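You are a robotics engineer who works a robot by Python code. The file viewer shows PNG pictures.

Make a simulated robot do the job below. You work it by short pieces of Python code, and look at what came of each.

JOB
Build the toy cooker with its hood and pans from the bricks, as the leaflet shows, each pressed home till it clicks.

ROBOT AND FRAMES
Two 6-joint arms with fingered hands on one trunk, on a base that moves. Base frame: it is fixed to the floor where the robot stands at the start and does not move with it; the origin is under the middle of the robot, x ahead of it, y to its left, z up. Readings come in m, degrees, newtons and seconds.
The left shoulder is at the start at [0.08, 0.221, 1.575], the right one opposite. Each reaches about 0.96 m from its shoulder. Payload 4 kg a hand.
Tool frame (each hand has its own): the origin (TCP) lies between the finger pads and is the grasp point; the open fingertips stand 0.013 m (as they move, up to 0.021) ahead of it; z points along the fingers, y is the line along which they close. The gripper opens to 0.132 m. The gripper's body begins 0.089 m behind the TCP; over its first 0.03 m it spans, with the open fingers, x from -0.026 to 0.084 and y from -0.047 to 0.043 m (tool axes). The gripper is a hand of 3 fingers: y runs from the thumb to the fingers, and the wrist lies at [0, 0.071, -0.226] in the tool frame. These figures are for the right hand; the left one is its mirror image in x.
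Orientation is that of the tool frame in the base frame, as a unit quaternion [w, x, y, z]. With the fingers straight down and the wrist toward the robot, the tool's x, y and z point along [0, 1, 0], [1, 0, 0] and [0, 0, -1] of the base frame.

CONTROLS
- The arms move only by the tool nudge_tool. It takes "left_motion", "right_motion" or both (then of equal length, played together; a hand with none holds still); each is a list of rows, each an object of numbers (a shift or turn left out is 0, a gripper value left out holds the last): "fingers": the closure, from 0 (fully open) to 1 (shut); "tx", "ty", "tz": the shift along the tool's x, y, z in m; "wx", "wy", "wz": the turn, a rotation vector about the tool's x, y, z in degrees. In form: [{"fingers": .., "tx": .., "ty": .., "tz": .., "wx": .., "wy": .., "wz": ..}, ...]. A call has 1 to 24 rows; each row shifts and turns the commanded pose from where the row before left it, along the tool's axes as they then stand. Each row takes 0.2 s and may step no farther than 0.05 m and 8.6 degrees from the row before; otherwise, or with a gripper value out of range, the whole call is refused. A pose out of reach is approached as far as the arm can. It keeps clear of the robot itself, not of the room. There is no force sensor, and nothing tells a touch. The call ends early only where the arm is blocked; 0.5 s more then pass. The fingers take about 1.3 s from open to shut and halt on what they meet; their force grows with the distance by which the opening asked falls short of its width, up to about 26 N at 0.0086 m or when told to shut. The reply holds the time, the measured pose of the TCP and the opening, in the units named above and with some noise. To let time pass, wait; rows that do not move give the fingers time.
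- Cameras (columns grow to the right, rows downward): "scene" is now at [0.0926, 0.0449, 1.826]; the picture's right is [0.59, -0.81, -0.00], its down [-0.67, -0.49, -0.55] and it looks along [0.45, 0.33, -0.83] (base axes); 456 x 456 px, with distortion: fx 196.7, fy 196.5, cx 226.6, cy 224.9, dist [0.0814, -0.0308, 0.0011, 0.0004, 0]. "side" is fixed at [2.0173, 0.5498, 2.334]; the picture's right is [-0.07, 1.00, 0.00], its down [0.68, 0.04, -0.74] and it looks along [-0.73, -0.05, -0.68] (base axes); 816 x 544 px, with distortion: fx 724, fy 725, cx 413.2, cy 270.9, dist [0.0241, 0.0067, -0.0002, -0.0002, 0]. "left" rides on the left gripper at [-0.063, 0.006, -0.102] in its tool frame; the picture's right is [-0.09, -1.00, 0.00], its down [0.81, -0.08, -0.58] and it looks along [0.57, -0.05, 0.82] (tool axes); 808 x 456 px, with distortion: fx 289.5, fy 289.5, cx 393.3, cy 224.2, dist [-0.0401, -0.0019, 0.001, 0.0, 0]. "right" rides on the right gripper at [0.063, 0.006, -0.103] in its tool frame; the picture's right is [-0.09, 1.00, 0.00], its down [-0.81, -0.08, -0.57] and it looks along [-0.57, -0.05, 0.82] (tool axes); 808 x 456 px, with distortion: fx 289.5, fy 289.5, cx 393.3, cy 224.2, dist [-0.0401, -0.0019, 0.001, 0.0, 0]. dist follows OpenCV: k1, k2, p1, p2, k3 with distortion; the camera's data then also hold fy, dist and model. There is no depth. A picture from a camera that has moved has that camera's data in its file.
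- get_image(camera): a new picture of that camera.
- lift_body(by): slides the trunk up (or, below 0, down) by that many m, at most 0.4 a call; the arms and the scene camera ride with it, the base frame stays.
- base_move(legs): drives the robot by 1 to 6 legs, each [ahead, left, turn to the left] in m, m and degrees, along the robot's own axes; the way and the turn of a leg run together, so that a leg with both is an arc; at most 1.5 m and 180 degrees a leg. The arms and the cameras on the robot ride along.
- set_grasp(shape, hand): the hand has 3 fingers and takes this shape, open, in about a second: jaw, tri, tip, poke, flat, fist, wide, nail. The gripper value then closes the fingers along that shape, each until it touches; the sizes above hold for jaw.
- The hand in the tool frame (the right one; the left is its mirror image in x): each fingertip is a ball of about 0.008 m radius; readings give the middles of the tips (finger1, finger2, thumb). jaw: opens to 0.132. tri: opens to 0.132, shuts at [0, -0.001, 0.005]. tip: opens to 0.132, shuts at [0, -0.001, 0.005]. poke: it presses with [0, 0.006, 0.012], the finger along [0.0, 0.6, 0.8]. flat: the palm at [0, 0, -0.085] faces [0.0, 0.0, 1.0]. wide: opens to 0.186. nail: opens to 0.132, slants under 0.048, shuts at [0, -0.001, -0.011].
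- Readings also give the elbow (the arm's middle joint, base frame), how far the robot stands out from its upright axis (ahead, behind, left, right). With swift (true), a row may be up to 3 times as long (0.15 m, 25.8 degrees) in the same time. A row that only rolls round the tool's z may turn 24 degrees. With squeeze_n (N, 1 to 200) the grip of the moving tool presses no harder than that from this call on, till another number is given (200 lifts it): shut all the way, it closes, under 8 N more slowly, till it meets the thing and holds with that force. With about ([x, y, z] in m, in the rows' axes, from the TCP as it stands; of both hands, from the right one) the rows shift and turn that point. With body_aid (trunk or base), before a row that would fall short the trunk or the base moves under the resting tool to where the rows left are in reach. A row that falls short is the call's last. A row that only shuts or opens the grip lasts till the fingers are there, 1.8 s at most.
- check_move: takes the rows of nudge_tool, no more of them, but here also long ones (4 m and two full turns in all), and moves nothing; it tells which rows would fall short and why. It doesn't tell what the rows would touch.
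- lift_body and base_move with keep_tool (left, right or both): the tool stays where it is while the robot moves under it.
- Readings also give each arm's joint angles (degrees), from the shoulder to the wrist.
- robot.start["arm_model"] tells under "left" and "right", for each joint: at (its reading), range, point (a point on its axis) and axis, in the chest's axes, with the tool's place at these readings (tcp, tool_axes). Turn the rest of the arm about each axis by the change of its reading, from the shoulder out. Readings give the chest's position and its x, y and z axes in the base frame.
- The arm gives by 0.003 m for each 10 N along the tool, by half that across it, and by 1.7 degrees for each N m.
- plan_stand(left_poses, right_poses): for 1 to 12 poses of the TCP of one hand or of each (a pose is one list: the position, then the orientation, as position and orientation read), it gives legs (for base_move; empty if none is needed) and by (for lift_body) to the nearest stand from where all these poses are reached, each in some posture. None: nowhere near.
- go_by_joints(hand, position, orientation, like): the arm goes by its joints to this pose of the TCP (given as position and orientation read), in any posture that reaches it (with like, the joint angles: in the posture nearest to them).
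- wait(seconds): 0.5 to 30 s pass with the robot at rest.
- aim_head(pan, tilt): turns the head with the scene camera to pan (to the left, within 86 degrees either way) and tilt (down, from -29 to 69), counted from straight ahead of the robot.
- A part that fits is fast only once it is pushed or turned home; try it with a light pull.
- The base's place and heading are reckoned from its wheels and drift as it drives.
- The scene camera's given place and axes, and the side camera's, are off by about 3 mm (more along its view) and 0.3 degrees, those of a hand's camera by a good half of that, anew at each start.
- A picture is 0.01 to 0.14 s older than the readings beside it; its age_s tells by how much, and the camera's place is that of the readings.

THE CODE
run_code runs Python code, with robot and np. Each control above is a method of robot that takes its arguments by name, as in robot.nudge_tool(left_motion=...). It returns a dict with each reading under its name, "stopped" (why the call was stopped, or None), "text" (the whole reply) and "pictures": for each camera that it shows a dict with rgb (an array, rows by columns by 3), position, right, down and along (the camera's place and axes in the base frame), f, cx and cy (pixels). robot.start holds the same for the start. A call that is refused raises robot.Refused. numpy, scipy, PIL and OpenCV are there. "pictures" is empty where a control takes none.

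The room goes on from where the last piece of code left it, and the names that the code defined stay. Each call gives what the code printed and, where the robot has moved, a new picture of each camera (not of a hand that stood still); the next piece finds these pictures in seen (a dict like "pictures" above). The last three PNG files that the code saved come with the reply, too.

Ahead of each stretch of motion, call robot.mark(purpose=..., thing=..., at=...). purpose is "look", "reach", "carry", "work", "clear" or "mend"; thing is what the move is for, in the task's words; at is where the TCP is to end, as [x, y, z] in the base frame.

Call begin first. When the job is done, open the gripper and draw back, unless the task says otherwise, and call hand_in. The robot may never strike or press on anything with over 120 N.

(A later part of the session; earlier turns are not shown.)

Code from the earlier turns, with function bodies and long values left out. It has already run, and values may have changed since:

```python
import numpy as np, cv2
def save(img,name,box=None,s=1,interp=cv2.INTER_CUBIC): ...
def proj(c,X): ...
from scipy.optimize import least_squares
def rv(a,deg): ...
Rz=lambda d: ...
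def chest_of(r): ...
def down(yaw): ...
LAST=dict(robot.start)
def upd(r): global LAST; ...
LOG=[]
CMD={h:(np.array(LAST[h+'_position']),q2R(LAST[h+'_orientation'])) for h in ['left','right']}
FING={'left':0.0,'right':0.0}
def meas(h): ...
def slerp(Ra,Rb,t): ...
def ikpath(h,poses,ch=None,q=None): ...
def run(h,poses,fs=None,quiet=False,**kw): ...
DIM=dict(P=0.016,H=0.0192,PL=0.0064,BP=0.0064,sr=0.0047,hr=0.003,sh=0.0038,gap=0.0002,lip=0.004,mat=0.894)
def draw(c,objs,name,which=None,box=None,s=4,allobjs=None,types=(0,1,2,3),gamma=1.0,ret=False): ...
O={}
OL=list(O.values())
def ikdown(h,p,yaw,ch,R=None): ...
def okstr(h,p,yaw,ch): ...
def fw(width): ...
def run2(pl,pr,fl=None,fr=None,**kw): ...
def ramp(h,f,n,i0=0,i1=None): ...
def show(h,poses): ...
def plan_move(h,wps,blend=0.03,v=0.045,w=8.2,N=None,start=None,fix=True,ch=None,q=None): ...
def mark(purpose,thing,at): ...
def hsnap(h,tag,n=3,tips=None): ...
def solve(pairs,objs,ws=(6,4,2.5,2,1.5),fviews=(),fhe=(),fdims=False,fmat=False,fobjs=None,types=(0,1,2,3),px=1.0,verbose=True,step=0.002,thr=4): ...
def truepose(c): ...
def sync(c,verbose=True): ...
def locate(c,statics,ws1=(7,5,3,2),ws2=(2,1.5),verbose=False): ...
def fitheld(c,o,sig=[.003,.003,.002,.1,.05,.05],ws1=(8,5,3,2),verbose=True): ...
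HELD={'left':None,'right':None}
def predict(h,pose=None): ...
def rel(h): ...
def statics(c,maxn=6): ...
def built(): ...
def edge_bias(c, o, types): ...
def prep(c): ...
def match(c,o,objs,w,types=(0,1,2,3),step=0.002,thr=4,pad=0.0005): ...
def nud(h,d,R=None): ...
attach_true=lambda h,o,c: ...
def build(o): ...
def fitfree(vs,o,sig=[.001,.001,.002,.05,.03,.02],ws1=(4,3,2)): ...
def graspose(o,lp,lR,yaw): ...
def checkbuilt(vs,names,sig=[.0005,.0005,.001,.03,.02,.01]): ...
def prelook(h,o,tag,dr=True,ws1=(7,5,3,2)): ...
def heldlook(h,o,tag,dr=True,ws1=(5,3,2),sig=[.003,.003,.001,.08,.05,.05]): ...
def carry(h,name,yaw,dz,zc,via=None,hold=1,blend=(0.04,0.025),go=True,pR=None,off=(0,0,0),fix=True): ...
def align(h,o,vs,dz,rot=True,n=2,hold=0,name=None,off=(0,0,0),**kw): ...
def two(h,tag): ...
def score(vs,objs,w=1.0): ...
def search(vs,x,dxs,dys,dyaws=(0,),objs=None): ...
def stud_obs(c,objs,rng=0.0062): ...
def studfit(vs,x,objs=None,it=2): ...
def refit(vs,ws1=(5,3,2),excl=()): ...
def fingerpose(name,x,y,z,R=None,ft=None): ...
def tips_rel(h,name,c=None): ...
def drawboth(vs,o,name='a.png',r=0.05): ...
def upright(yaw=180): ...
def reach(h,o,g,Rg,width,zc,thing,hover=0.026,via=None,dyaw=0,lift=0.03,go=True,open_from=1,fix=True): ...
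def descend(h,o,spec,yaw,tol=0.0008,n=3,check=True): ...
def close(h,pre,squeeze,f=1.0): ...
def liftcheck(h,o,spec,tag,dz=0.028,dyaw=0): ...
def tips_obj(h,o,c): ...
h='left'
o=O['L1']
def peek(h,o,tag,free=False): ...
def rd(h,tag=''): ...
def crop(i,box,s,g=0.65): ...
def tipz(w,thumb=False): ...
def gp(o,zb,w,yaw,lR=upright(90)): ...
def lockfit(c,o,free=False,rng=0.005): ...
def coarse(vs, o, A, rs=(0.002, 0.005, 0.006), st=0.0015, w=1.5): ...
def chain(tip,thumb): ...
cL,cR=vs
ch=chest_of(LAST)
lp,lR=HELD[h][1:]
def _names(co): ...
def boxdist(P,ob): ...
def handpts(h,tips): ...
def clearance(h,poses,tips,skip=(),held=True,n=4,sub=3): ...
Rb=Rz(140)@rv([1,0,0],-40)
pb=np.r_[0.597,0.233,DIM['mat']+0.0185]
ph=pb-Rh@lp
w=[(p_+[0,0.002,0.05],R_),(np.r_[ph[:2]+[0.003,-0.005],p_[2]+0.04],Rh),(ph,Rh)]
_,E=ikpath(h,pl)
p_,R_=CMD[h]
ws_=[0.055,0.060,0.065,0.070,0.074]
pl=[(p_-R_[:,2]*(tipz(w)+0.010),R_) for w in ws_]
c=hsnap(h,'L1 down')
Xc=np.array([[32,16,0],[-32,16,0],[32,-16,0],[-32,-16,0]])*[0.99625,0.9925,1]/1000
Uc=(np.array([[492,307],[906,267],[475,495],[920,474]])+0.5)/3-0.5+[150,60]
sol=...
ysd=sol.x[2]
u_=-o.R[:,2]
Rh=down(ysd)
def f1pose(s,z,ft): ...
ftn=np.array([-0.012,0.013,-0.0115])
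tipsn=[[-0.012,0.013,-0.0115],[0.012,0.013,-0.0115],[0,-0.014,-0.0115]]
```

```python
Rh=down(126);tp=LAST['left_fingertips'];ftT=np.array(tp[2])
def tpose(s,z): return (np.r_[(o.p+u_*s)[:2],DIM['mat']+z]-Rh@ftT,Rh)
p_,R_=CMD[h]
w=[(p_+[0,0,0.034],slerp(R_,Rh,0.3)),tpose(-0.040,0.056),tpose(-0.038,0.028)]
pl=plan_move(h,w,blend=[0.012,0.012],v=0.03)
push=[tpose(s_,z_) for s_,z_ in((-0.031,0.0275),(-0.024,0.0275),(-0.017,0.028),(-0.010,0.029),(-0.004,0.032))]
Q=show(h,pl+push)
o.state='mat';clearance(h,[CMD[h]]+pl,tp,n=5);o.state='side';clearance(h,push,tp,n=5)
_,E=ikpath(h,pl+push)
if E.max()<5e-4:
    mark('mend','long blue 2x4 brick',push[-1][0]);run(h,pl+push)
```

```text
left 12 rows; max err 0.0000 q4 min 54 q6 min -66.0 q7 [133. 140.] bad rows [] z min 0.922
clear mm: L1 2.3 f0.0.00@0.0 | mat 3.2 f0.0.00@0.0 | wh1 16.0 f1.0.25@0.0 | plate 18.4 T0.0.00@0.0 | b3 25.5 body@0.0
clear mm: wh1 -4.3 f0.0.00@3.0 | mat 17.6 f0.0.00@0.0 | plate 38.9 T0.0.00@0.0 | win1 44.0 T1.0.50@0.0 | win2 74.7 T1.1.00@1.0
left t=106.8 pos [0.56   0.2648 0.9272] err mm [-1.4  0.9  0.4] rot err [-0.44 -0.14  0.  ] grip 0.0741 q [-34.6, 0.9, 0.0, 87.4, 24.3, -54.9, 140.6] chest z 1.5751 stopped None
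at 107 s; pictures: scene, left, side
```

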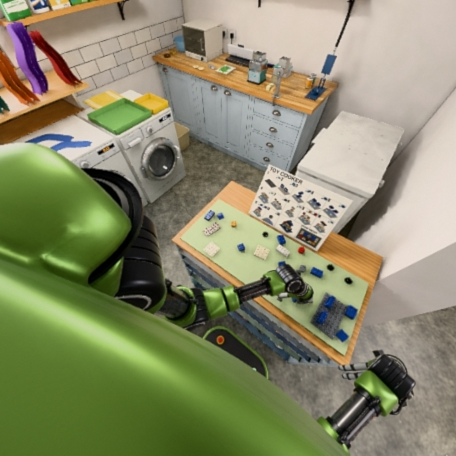

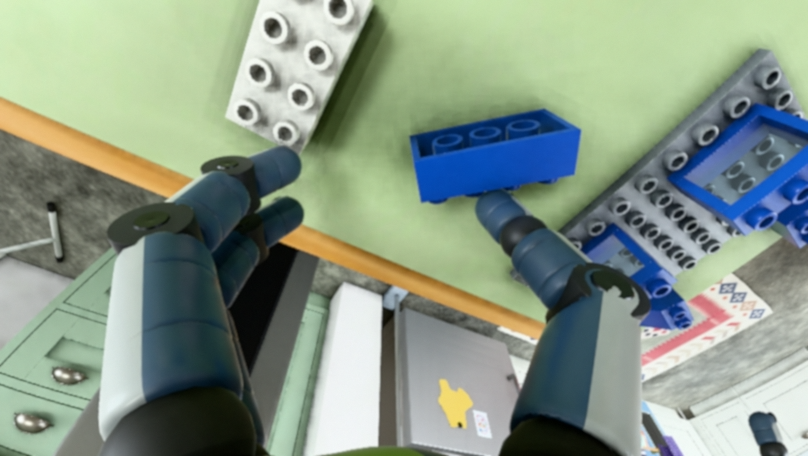

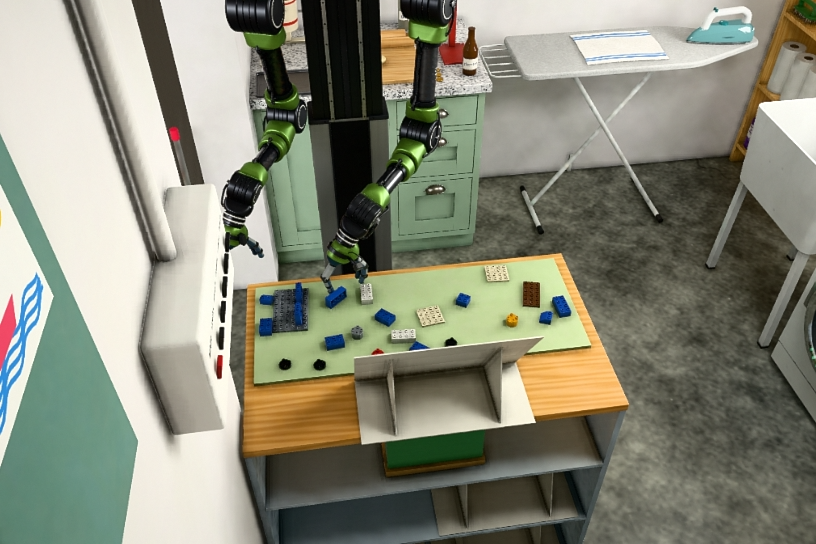

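```python
vs=two(h,'L1 slid');c=vs[0]
for v in vs: locate(v,built())
prev=O['wh1'].p.copy();search([c],O['wh1'],[0,3,6],[0,3,6],(0,-5));solve([(c,[O['wh1']])],OL,ws=(2,1.5),fobjs={O['wh1']:None});print((O['wh1'].p-prev)*1000)
Uc=np.array([[417,178],[543,110],[410,134],[581,129]],float)
Xs=np.array([[32,-16,0],[-32,-16,0],[32,-16,19.2],[-32,-16,19.2],[-32,16,0]])*[0.99625,0.9925,1]/1000;Us=np.array([[417,159],[581,129],[421,202],[576,175],[544,109]],float)
sol=least_squares(lambda t:(proj(c,Xs@(Rz(t[2])@rv([1,0,0],-90)).T+[t[0],t[1],DIM['mat']+0.0159])-Us).ravel(),[0.6,0.25,140.]);print(sol.x,sol.fun.round(1))
o.p=np.r_[sol.x[:2],DIM['mat']+0.0159];o.R=Rz(sol.x[2])@rv([1,0,0],-90);fitheld(c,o,[.002,.0002,.002,.003,.05,.003],(3,2));print(o.p,o.R[:,0],o.R[:,2]);tips_obj(h,o,c)
drawboth(vs,o,r=0.06)
k=[i for i,x in enumerate(LOG) if x['tag']=='L1 hover obs'][-1]
save(np.concatenate([crop(k,(330,325,410,385),10,0.8),crop(17,(440,340,520,400),10,0.8)],1),'b.png')
```

```text
search wh1 0.72 [0.5746 0.3244 0.8913] 9.6
L1 slid/wh1:236/242 0.21 |
[4.0633 1.9637 0.0002]
[  0.6055   0.2493 142.4593] [-2.8  0.9  2.1  0.5  0.1 -0.3 -0.7  0.5  1.6 -0.9]
L1 slid/L1:163/171 0.18 |
[0.6049 0.2497 0.9072] [-0.8001  0.5998  0.0004] [-0.5998 -0.8001  0.0007]
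tips in brick frame [array([ 83.4, -13.6,  -8.4]), array([ 91.4, -15. ,  13. ]), array([ -0.4, -16.6,  28.9])] tool-cmd [-1.  -0.4  0.3]
at 107 s; pictures: a.png, b.png
```

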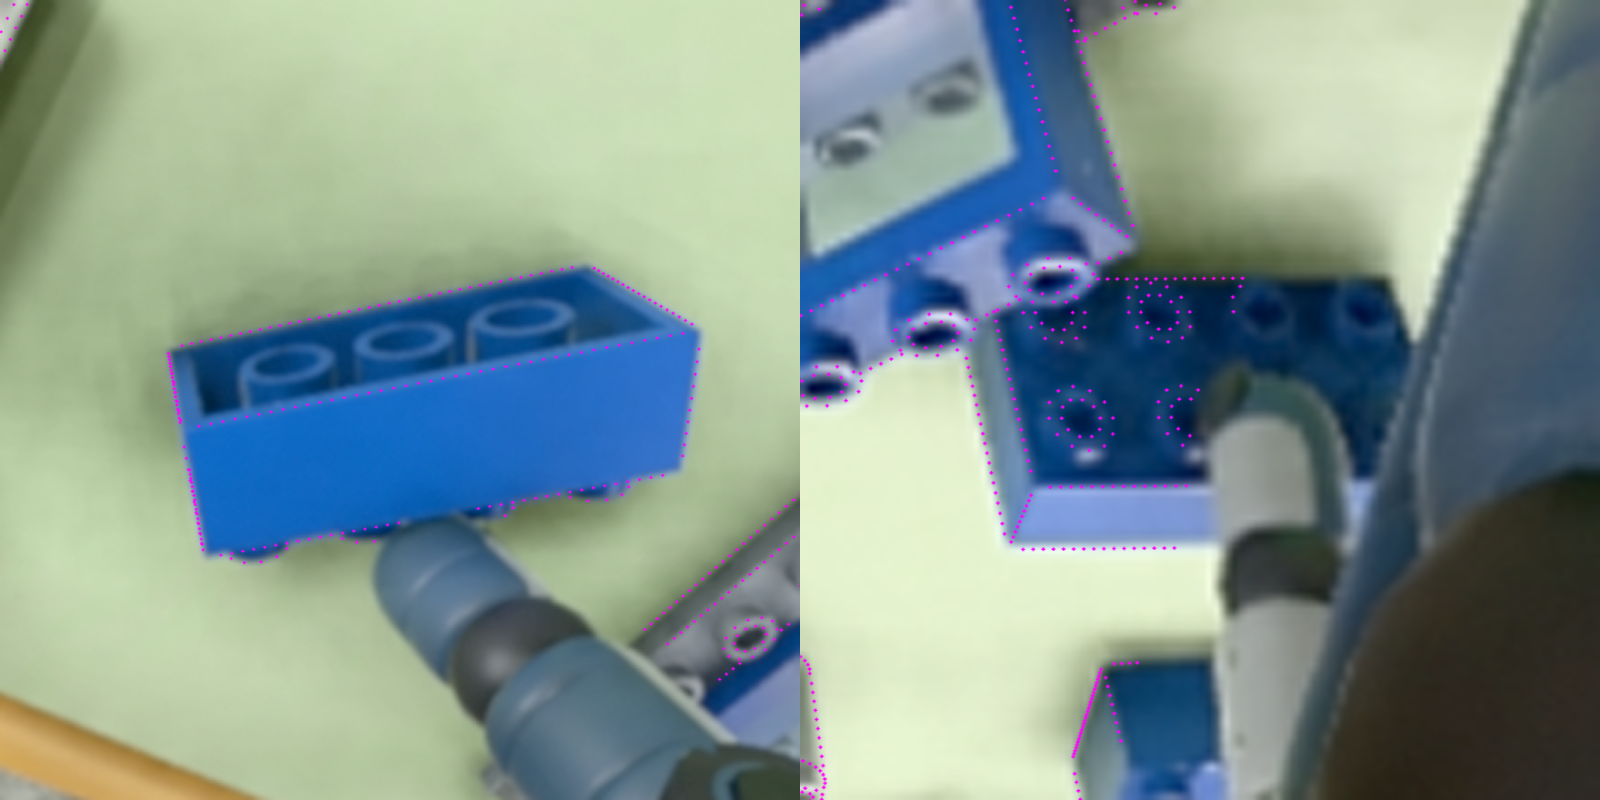

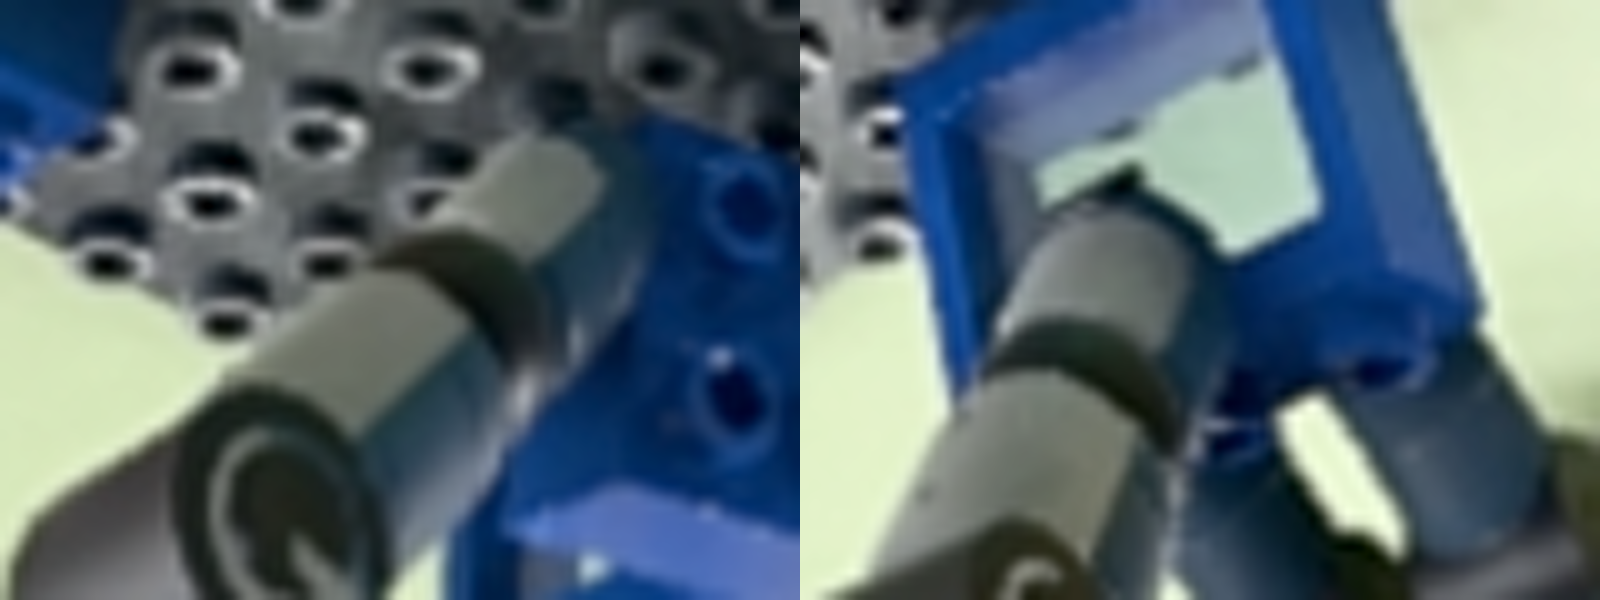

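```python
sync(c);Rh=CMD[h][1];u_=-o.R[:,2].copy();u_[2]=0;piv=np.r_[o.p[:2],DIM['mat']]
nt=ftT+np.array([0,-0.0075,0.0103])
def npose(s,z): return (piv+u_*s+[0,0,z]-Rh@nt,Rh)
p_,R_=CMD[h]
pl=[(p_+[0,0,0.009]-u_*0.002,Rh),(p_+[0,0,0.016]+u_*0.006,Rh),npose(-0.004,0.038),npose(-0.0005,0.035),npose(-0.0005,0.0310),npose(-0.0005,0.0306)]
arc=[npose(0.0045+0.0324*np.sin(np.radians(a)),0.0324*np.cos(np.radians(a))-0.0013) for a in (0,10,20,29,37)]
end=[npose(0.027,0.034),npose(0.027,0.05)]
Q=show(h,pl+arc+end);cl=clearance(h,pl+arc+end,tp,n=3);_,E=ikpath(h,pl+arc+end)
if E.max()<5e-4 and min(v[0] for v in cl.values())>0.003:
    mark('mend','long blue 2x4 brick',arc[-1][0]);run(h,pl+arc+end)
```

```text
true-cmd mm [-1.   -0.45  0.33] deg [-0.31  0.   -0.11] | true-meas [ 0.41 -1.38 -0.11]
left 13 rows; max err 0.0000 q4 min 85 q6 min -62.8 q7 [141. 133.] bad rows [] z min 0.929
clear mm: wh1 3.4 f0.0.00@10.0 | mat 24.5 f0.0.00@10.0 | b3 59.1 f0.0.00@10.7
left t=109.9 pos [0.5896 0.3163 0.9547] err mm [ 0.4  1.8 -0.1] rot err [-0.01 -0.11  0.11] grip 0.0741 q [-26.0, 2.3, 0.0, 90.5, 27.8, -62.7, 133.9] chest z 1.575 stopped None
at 110 s; pictures: scene, left, side
```

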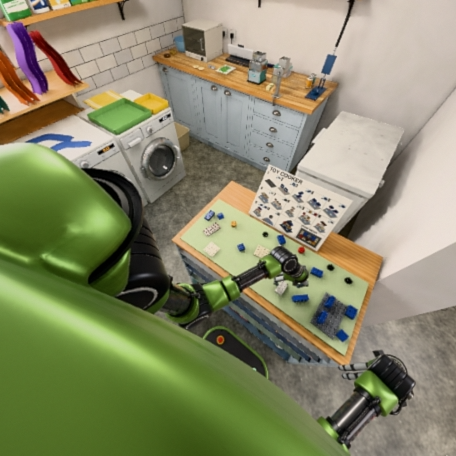

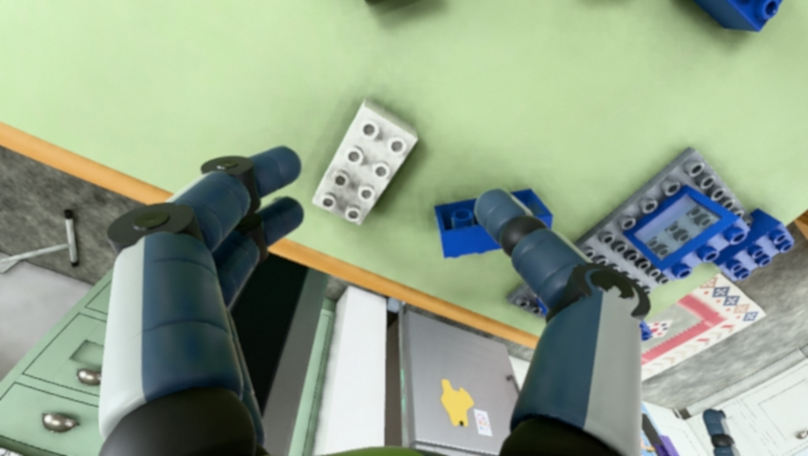

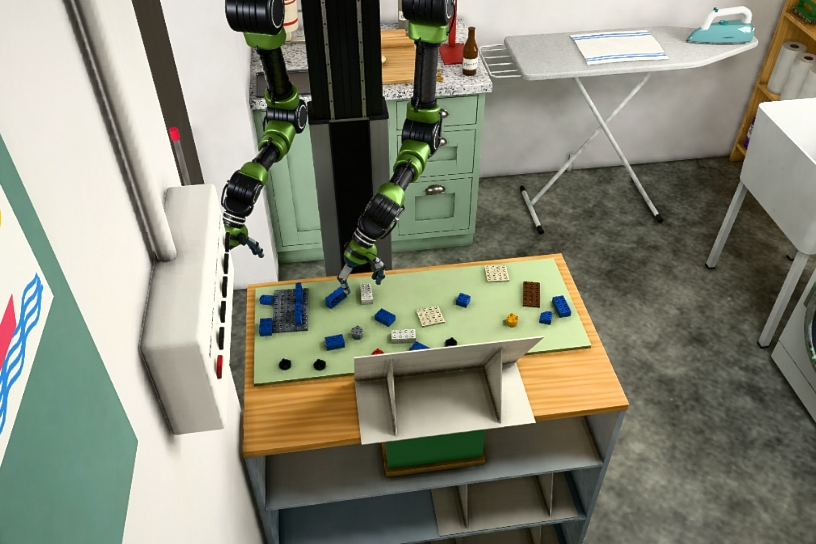

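```python
vs=two(h,'L1 side2');c=vs[0];p0=o.p.copy()
for v in vs: locate(v,built()+[O['wh1']])
sp=(o.p.copy(),o.R.copy(),[.003,.0002,.003,.003,.05,.003],o.R.copy())
solve([(v,[o]) for v in vs],OL,ws=(6,4,3,2,1.5),fobjs={o:sp});print((o.p-p0)*1000,o.R[:,0]);sync(c)
drawboth(vs,o,r=0.06)
u_=-o.R[:,2].copy();u_[2]=0;ysd=np.degrees(np.arctan2(o.R[1,0],o.R[0,0]));ax=np.cross([0,0,1],u_)
def ntips(w): return [[-0.012,w/2+0.008,tipz(w)],[0.012,w/2+0.008,tipz(w)],[0,-w/2-0.009,tipz(w,True)]]
ch=chest_of(LAST)
for hh,yw in (('left',ysd),('right',ysd+180)):
    for ln in (-45,-35,0,20):
        Rh=rv(ax,ln)@down(yw);cen=np.r_[(o.p-u_*0.0135)[:2],DIM['mat']+0.020]
        q,e=ikdown(hh,cen-Rh[:,2]*tipz(0.052),yw,ch,Rh);print(hh,ln,q.round(0),round(e,4),end=' ')
        clearance(hh,[(cen-Rh[:,2]*tipz(0.068),Rh)],ntips(0.068),n=3) if ln<0 else print()
        if ln<0: clearance(hh,[(cen-Rh[:,2]*tipz(0.052),Rh)],ntips(0.052),n=3)
```

```text
L1 side2/L1:104/117 0.28 | L1 side2 obs/L1:148/150 0.22 |
[ 0.1711  0.2961 -0.0553] [-0.8033  0.5956 -0.0003]
true-cmd mm [ 0.5   0.96 -0.8 ] deg [0.05 0.06 0.06] | true-meas [ 0.11 -0.84 -0.67]
left -45 [ -59.   12.    0.   59.  -63.  -47. -150.] 0.0 clear mm: mat 3.3 f0.0.00@0.0 | win1 8.4 T1.1.00@0.0 | win2 16.8 T1.1.00@0.0
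clear mm: mat 3.3 f0.0.00@0.0 | win1 9.8 T2.0.25@0.0 | win2 11.8 T1.1.00@0.0
left -35 [ -55.    9.    0.   67.  -48.  -44. -160.] 0.0 clear mm: mat 4.9 f0.0.00@0.0 | win1 17.0 T1.1.00@0.0 | win2 18.9 T1.1.00@0.0
clear mm: mat 4.9 f0.0.00@0.0 | win2 14.0 T1.1.00@0.0 | win1 17.8 T1.1.00@0.0
left 0 [-38.   8.   0.  75.  10. -44. 165.] 0.0 
left 20 [-29.  12.   0.  68.  37. -50. 151.] 0.0 
right -45 [  5.  -7.   0.  80.  57. -86.  16.] 0.0 clear mm: mat 3.3 f0.0.00@0.0 | win1 6.0 f1.1.00@0.0 | plate 16.1 f1.0.25@0.0
clear mm: mat 3.3 f0.0.00@0.0 | win1 8.6 f1.1.00@0.0 | plate 14.2 f1.0.50@0.0
right -35 [  1.  -5.   0.  83.  50. -89.  28.] 0.0 clear mm: mat 4.9 f0.0.00@0.0 | win1 10.8 f1.1.00@0.0 | plate 19.6 f0.1.00@0.0
clear mm: mat 4.9 f0.0.00@0.0 | win1 12.4 f1.1.00@0.0 | plate 17.7 f1.0.25@0.0
right 0 [ -10.    9.    0.   73.   34. -104.   60.] 0.0 
right 20 [ -14.   22.    0.   52.   28. -108.   71.] 0.0
at 110 s; pictures: a.png
```

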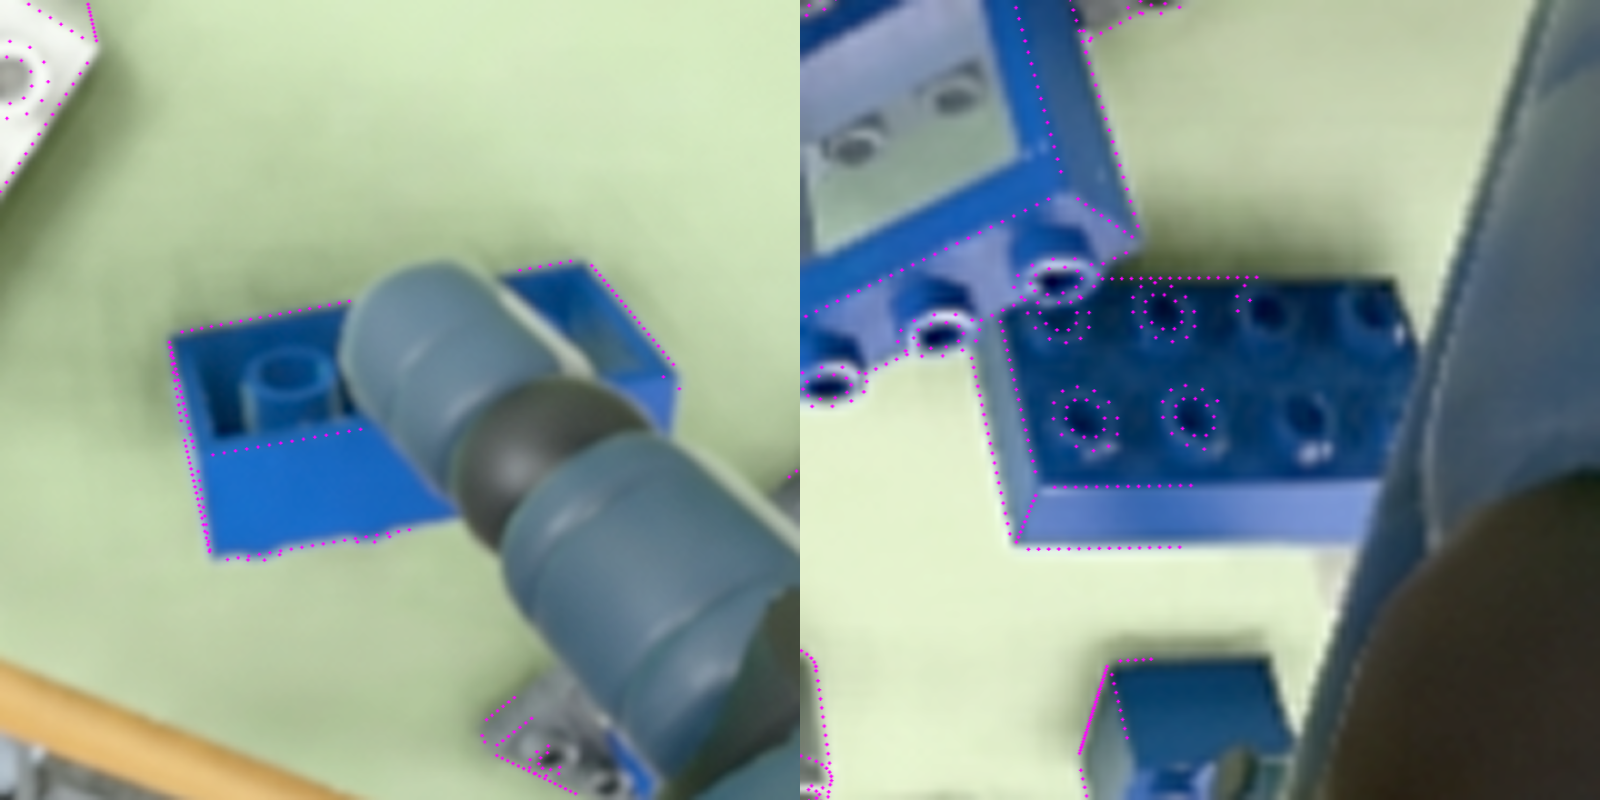

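```python
o1=O['L1'];o2=O['L2']
LN=-40;RhL=rv(ax,LN)@down(ysd+180);cen=np.r_[(o1.p-u_*0.0135)[:2],DIM['mat']+0.0205]
hov=cen-RhL[:,2]*(tipz(0.070)+0.030)+[0,0,0.012]
pr0,Rr0=CMD['right']
wr=[(np.array([0.575,0.03,0.99]),down(88)),(np.array([0.585,0.12,0.995]),rv(ax,-12)@down(22)),(hov+[0,-0.012,0.035],RhL),(hov,RhL)]
plr=plan_move('right',wr,blend=[0.05,0.05,0.02],v=0.042);plr.append(plr[-1])
g2,Rg2=gp(o2,0.038,0.072,195);pl0,Rl0=CMD['left']
pll=plan_move('left',[(np.r_[pl0[:2]+[0,0.05],0.965],Rl0),(g2+[0,-0.02,0.03],Rg2),(g2,Rg2)],blend=[0.04,0.03],v=0.042);pll+=[pll[-1]]*(len(plr)-len(pll))
show('left',pll);show('right',plr);o1.state='mat';Rs=o1.R.copy()
clearance('right',plr,ntips(0.132),skip=(o1,));clearance('left',pll,ntips(0.074),skip=(o1,));o1.state='side'
print('hand gap',min(np.linalg.norm(a[0]-b[0]) for a,b in zip(pll,plr)),ikpath('right',plr)[0][:,[3,5,6]].round(0).tolist())
```

```text
left 27 rows; max err 0.0000 q4 min 55 q6 min -67.9 q7 [131. 136.] bad rows [] z min 0.934
right 27 rows; max err 0.0000 q4 min 94 q6 min -111.3 q7 [-144.   26.] bad rows [] z min 0.949
clear mm: win1 11.2 f0.0.75@25.0 | win2 13.0 f0.0.00@24.7 | plate 27.9 f0.0.00@25.3 | mat 38.3 f0.0.00@25.0
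clear mm: L2 11.3 f0.0.00@14.0 | mat 29.5 T0.0.00@14.0 | slopeL 29.8 T0.0.00@12.7 | wh1 33.7 T0.0.00@0.0
hand gap 0.36704554031188275 [[114.0, -59.0, -144.0], [114.0, -65.0, -133.0], [113.0, -71.0, -123.0], [112.0, -78.0, -114.0], [111.0, -85.0, -106.0], [110.0, -92.0, -99.0], [108.0, -99.0, -92.0], [109.0, -102.0, -84.0], [109.0, -106.0, -76.0], [110.0, -108.0, -68.0], [111.0, -110.0, -60.0], [112.0, -111.0, -52.0], [113.0, -111.0, -43.0], [113.0, -111.0, -35.0], [114.0, -111.0, -28.0], [113.0, -111.0, -20.0], [113.0, -111.0, -14.0], [112.0, -111.0, -8.0], [111.0, -111.0, -2.0], [109.0, -111.0, 3.0], [107.0, -110.0, 8.0], [105.0, -109.0, 14.0], [103.0, -107.0, 19.0], [102.0, -103.0, 24.0], [98.0, -97.0, 27.0], [94.0, -95.0, 26.0], [94.0, -95.0, 26.0]]
at 110 s; pictures: none, as the robot has not moved
```

```python
mark('mend','long blue 2x4 brick',cen)
upd(robot.set_grasp(shape='nail',hand='right'));FING['right']=0
run2(pll,plr,None,ramp('right',fw(0.070),len(plr),8,22),squeeze_n=200)
h='right';o=o1;rd(h)
c=hsnap(h,'L1 R hover');c['st']=statics(c,6);locate(c,built()+c['st'])
sp=(o.p.copy(),o.R.copy(),[.003,.0002,.003,.003,.05,.003],o.R.copy());p0=o.p.copy()
solve([(c,[o])],OL,ws=(4,3,2,1.5),fobjs={o:sp});print((o.p-p0)*1000);tips_obj(h,o,c);sync(c);draw(c,OL,'a.png',s=2,box=(0,0,808,456),gamma=0.8)
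```

```text
left t=117.6 pos [0.5887 0.8697 0.9326] err mm [-0.5  1.6 -1.4] rot err [-0.3  -0.2  -0.02] grip 0.0741 q [35.0, 23.6, 0.0, 58.2, 26.8, -49.5, 136.7] chest z 1.5765 stopped None
right t=117.6 pos [0.584  0.2243 0.9491] err mm [-0.3  2.3 -0.2] rot err [0.12 0.1  0.02] grip 0.0702 q [7.2, -11.1, 0.0, 94.5, 53.0, -95.2, 25.4] chest z 1.5765 stopped None
 t 117.60 w 70.2 err(tool) [ 1.2 -1.6  1.2] z above mat 57.8 [[12.5, 43.4, 3.7], [-12.1, 43.0, 3.8], [0.1, -43.8, 2.4]]
L1 R hover/L1:289/290 0.35 |
[ 0.0719  0.2186 -0.0351]
tips in brick frame [array([-41.5, -46.4,  21.7]), array([-41.1, -30.5,  40.4]), array([ 45.7, -39.7,  32.3])] tool-cmd [-0.8  2.4 -0.8]
true-cmd mm [-0.8   2.35 -0.82] deg [0.09 0.12 0.04] | true-meas [-0.49  0.06 -0.65]
at 118 s; pictures: scene, right, left, side, a.png
```

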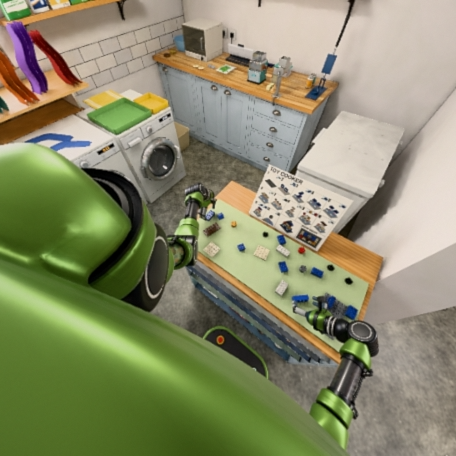

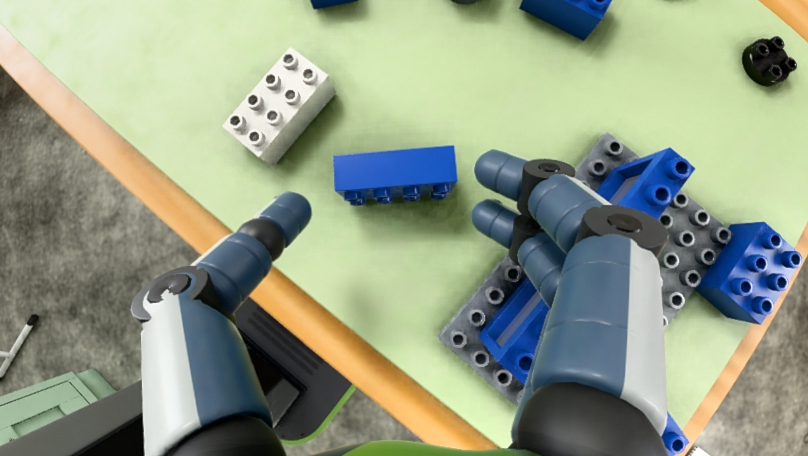

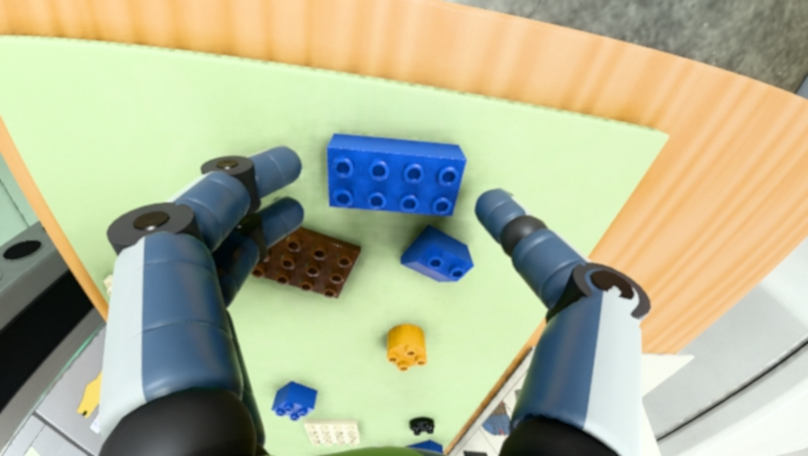

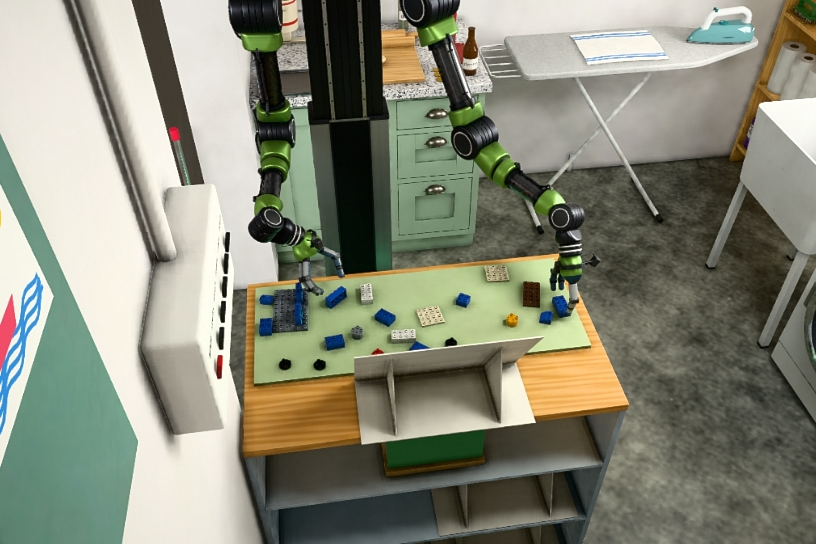

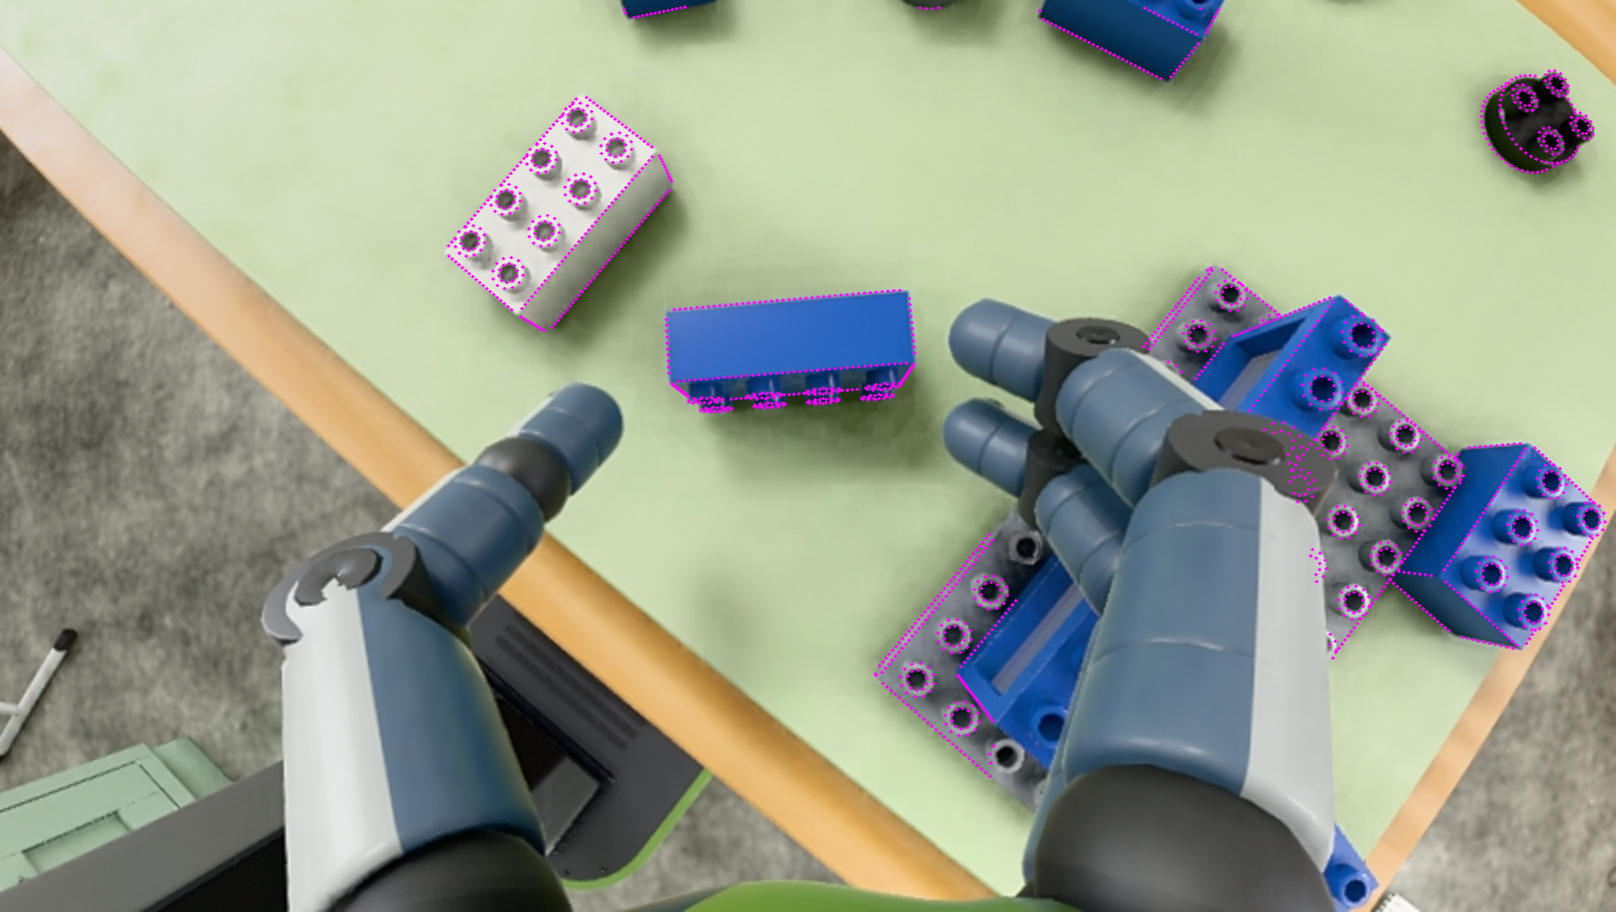

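```python
u_=-o.R[:,2].copy();u_[2]=0;cen=np.r_[(o.p-u_*0.015)[:2],DIM['mat']+0.0208]
at=lambda z:(cen-RhL[:,2]*z,RhL)
pl=[(at(0.003)[0]-RhL[:,2]*0.022+[0,0,0.006],RhL),(at(0.003)[0]-RhL[:,2]*0.008+[0,0,0.002],RhL),at(0.003),at(0.0015),at(-0.002),at(-0.0045),at(-0.006)]
fs=[None,None,None,fw(0.066),fw(0.060),fw(0.055),fw(0.050)]
cl=clearance(h,pl[:4],ntips(0.070));cl2=clearance(h,pl[-1:],ntips(0.055))
mark('mend','long blue 2x4 brick',pl[-1][0]);run(h,pl,fs,quiet=True);rd(h,'closed')
c=hsnap(h,'L1 R grip');c['st']=statics(c,6);locate(c,built()+c['st'])
coarse([c],o,o.R,(0.004,0,0.003));sp=(o.p.copy(),o.R.copy(),[.003,.001,.003,.05,.05,.02],o.R.copy())
solve([(c,[o])],OL,ws=(3,2,1.5),fobjs={o:sp});tips_obj(h,o,c);draw(c,OL,'a.png',box=(240,60,560,300),s=4,gamma=0.7)
```

```text
clear mm: mat 3.5 f0.0.00@3.0 | win1 11.5 f1.1.00@1.0 | plate 19.2 f0.1.00@3.0 | wh1 31.1 T0.0.00@3.0
clear mm: mat 5.0 f0.0.00@0.0 | win1 8.6 f1.1.00@0.0 | plate 16.2 f1.0.25@0.0 | win2 22.9 f1.1.00@0.0
closed t 119.60 w 38.4 err(tool) [ 0.4  0.3 -1.8] z above mat 17.8 [[11.3, 38.7, -6.5], [-11.9, 23.7, -10.7], [-0.1, -28.5, -10.4]]
L1 R grip/L1:117/197 0.65 |
tips in brick frame [array([-35.1, -13.9,   9.5]), array([-20. ,  -2.4,  30. ]), array([32.2, -9.9, 20.6])] tool-cmd [-0.9 -0.7  1.4]
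at 120 s; pictures: scene, right, side, a.png
```

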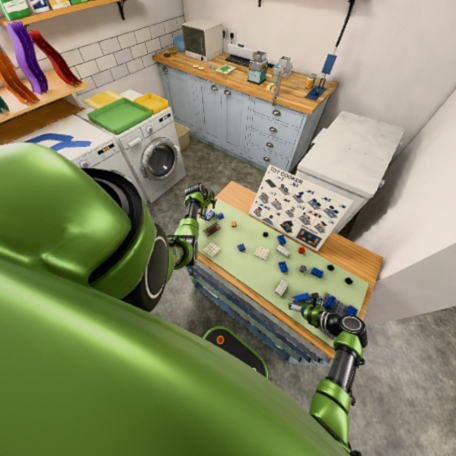

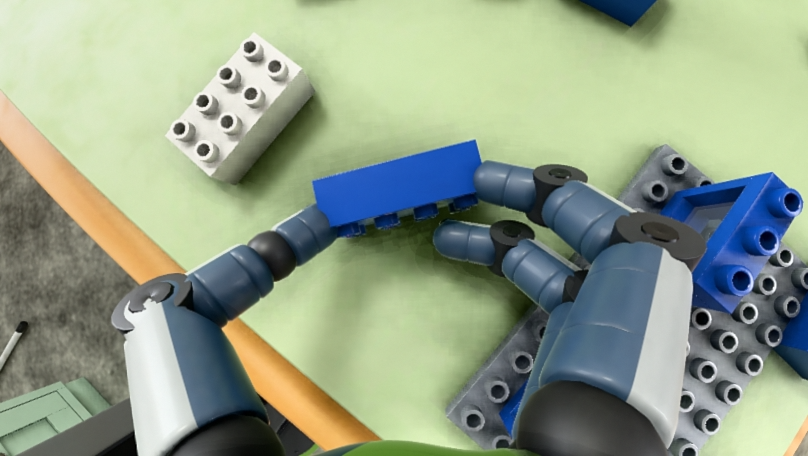

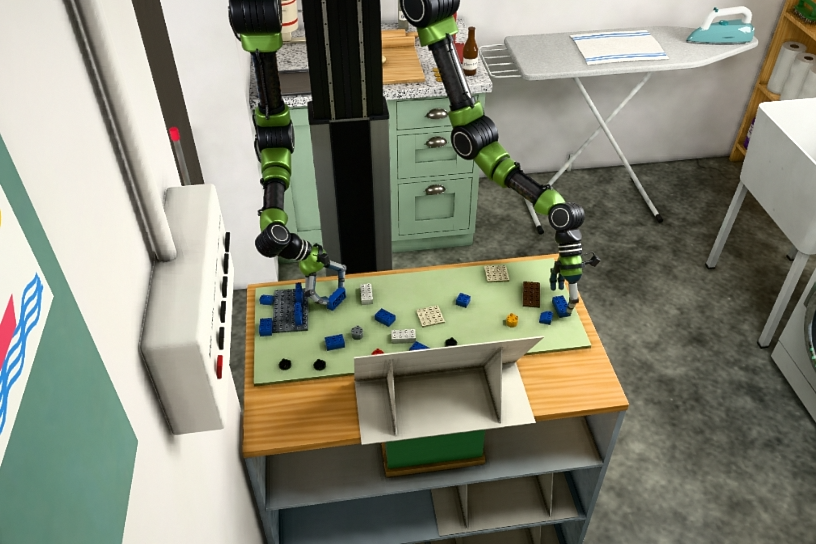

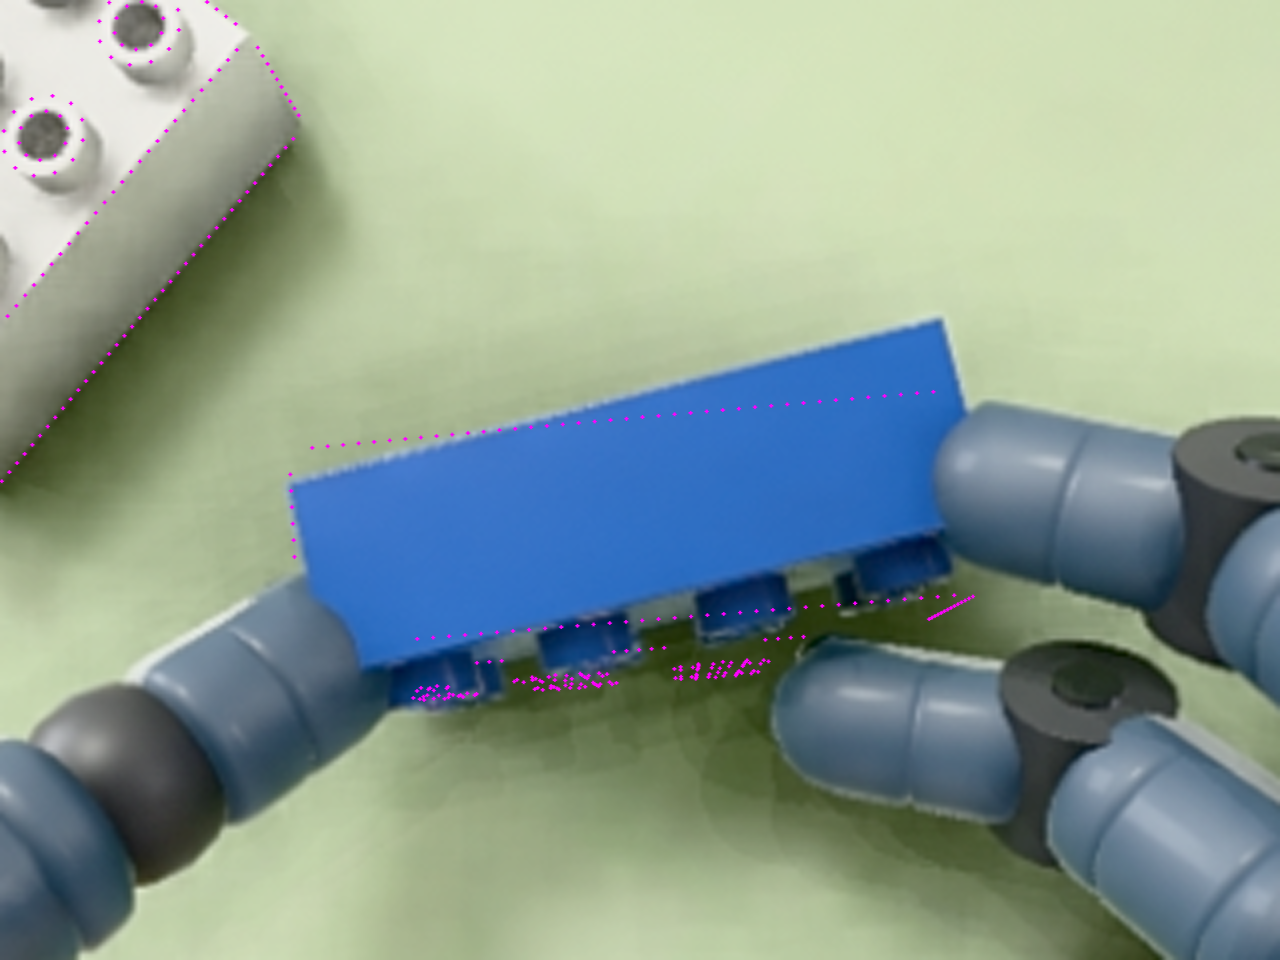

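```python
def multifit(vs,o,cands,sig=[.003,.003,.003,.1,.1,.1],ws=(6,4,2.5)):
    best=None
    for p,R in cands:
        o.p,o.R=p.copy(),R.copy();sp=(p.copy(),R.copy(),sig,R.copy())
        solve([(v,[o]) for v in vs],OL,ws=ws,fobjs={o:sp},types=(0,3),verbose=False,step=0.003)
        s_=score(vs,[o])
        if best is None or s_>best[0]: best=(s_,o.p.copy(),o.R.copy())
    o.p,o.R=best[1:];solve([(v,[o]) for v in vs],OL,ws=(2,1.5),fobjs={o:(o.p.copy(),o.R.copy(),sig,o.R.copy())});return best[0]
pb=np.r_[cen[:2]+u_[:2]*0.015,DIM['mat']+0.016]
print(multifit([c],o,[(pb+u_*d+Rs[:,0]*e,Rz(a)@rv(ax,t)@Rs) for d in(0.002,0.006) for e in (-0.004,0) for a in(7,11) for t in(-8,1e-6,8)]))
print(o.p-[0,0,DIM['mat']],o.R.round(2));tips_obj(h,o,c);draw(c,OL,'a.png',box=(240,60,560,300),s=4,gamma=0.7)
```

```text
L1 R grip/L1:138/154 0.50 |
0.7866666666666666
[0.6104 0.2536 0.0163] [[-0.89  0.07 -0.45]
 [ 0.46  0.12 -0.88]
 [-0.   -0.99 -0.14]]
tips in brick frame [array([-33.6, -16. ,  17.1]), array([-15.5,  -7. ,  36.4]), array([ 34.5, -12.1,  18. ])] tool-cmd [-0.9 -0.7  1.4]
at 120 s; pictures: a.png
```

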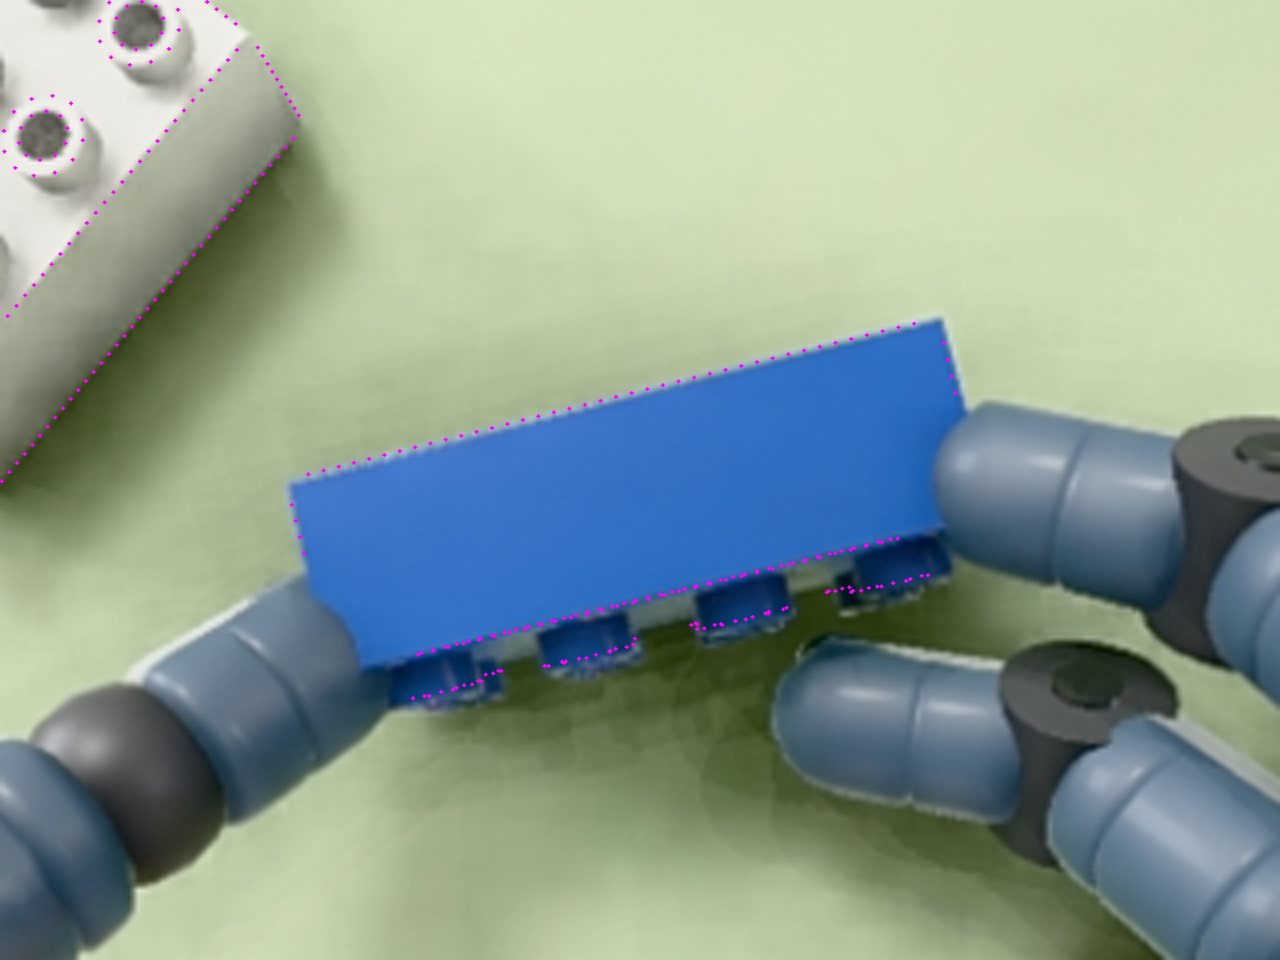

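```python
sync(c,False);attach_true(h,o,c);o.state='held';lp,lR=HELD[h][1:]
yb=np.degrees(np.arctan2(o.R[1,0],o.R[0,0]))-4
def bpose(tilt,z,xy):
    Rb=Rz(yb)@rv([1,0,0],-tilt);pb=np.r_[xy,DIM['mat']+z]-Rb@[0,0,0.0096];Rh=Rb@lR.T;return (pb-Rh@lp,Rh)
xy=(o.p+o.R[:,2]*0.0096)[:2];xy2=xy+[0.012,0.002]
p_,R_=CMD[h]
pl=plan_move(h,[(p_+[0,0,0.012],R_),bpose(60,0.036,xy),bpose(24,0.030,xy2)],blend=[0.005,0.005],v=0.03);pl.append(pl[-1])
Q=show(h,pl);print(pl[-1][1][:,2].round(2));cl=clearance(h,pl[1:]+[bpose(24,0.016,xy2)],LAST['right_fingertips'],n=5);_,E=ikpath(h,pl+[bpose(24,0.016,xy2)])
if E.max()<5e-4 and min(v[0] for k,v in cl.items() if k!='mat')>0.003:
    run(h,pl,quiet=True);rd(h);predict(h,meas(h));c=hsnap(h,'L1 R turned');c['st']=statics(c,6);locate(c,built()+c['st']);predict(h,truepose(c))
    print(multifit([c],o,[(o.p+c['along']*d,o.R@rv([1,0,0],t)) for d in(-0.003,0,0.003) for t in (-8,1e-6,8)]));print(o.p-[0,0,DIM['mat']],o.R.round(2));tips_obj(h,o,c);draw(c,OL,'a.png',box=(240,60,560,300),s=4,gamma=0.7)
```

```text
right 12 rows; max err 0.0000 q4 min 30 q6 min -109.9 q7 [26. 80.] bad rows [] z min 0.922
[-0.21 -0.53 -0.82]
clear mm: mat 0.8 held@11.0 | wh1 11.9 T1.0.25@11.0 | b3 20.5 body@11.0 | win1 22.9 f1.1.00@0.0 | win2 32.0 f1.1.00@0.0
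 t 123.20 w 47.0 err(tool) [ 0.7  0.7 -0.8] z above mat 38.7 [[11.9, 35.5, -8.9], [-12.2, 26.4, -10.8], [0.1, -32.0, -11.1]]
L1 R turned/L1:147/155 0.35 |
0.6621667394748212
[0.6196 0.2524 0.0218] [[-0.88 -0.43 -0.22]
 [ 0.48 -0.81 -0.34]
 [-0.03 -0.4   0.91]]
tips in brick frame [array([-33.1, -13.9,  16.6]), array([-20.3,  -3.2,  36.3]), array([ 35.5, -12. ,  17.1])] tool-cmd [ 0.  -0.8 -1.2]
at 123 s; pictures: scene, right, side, a.png
```

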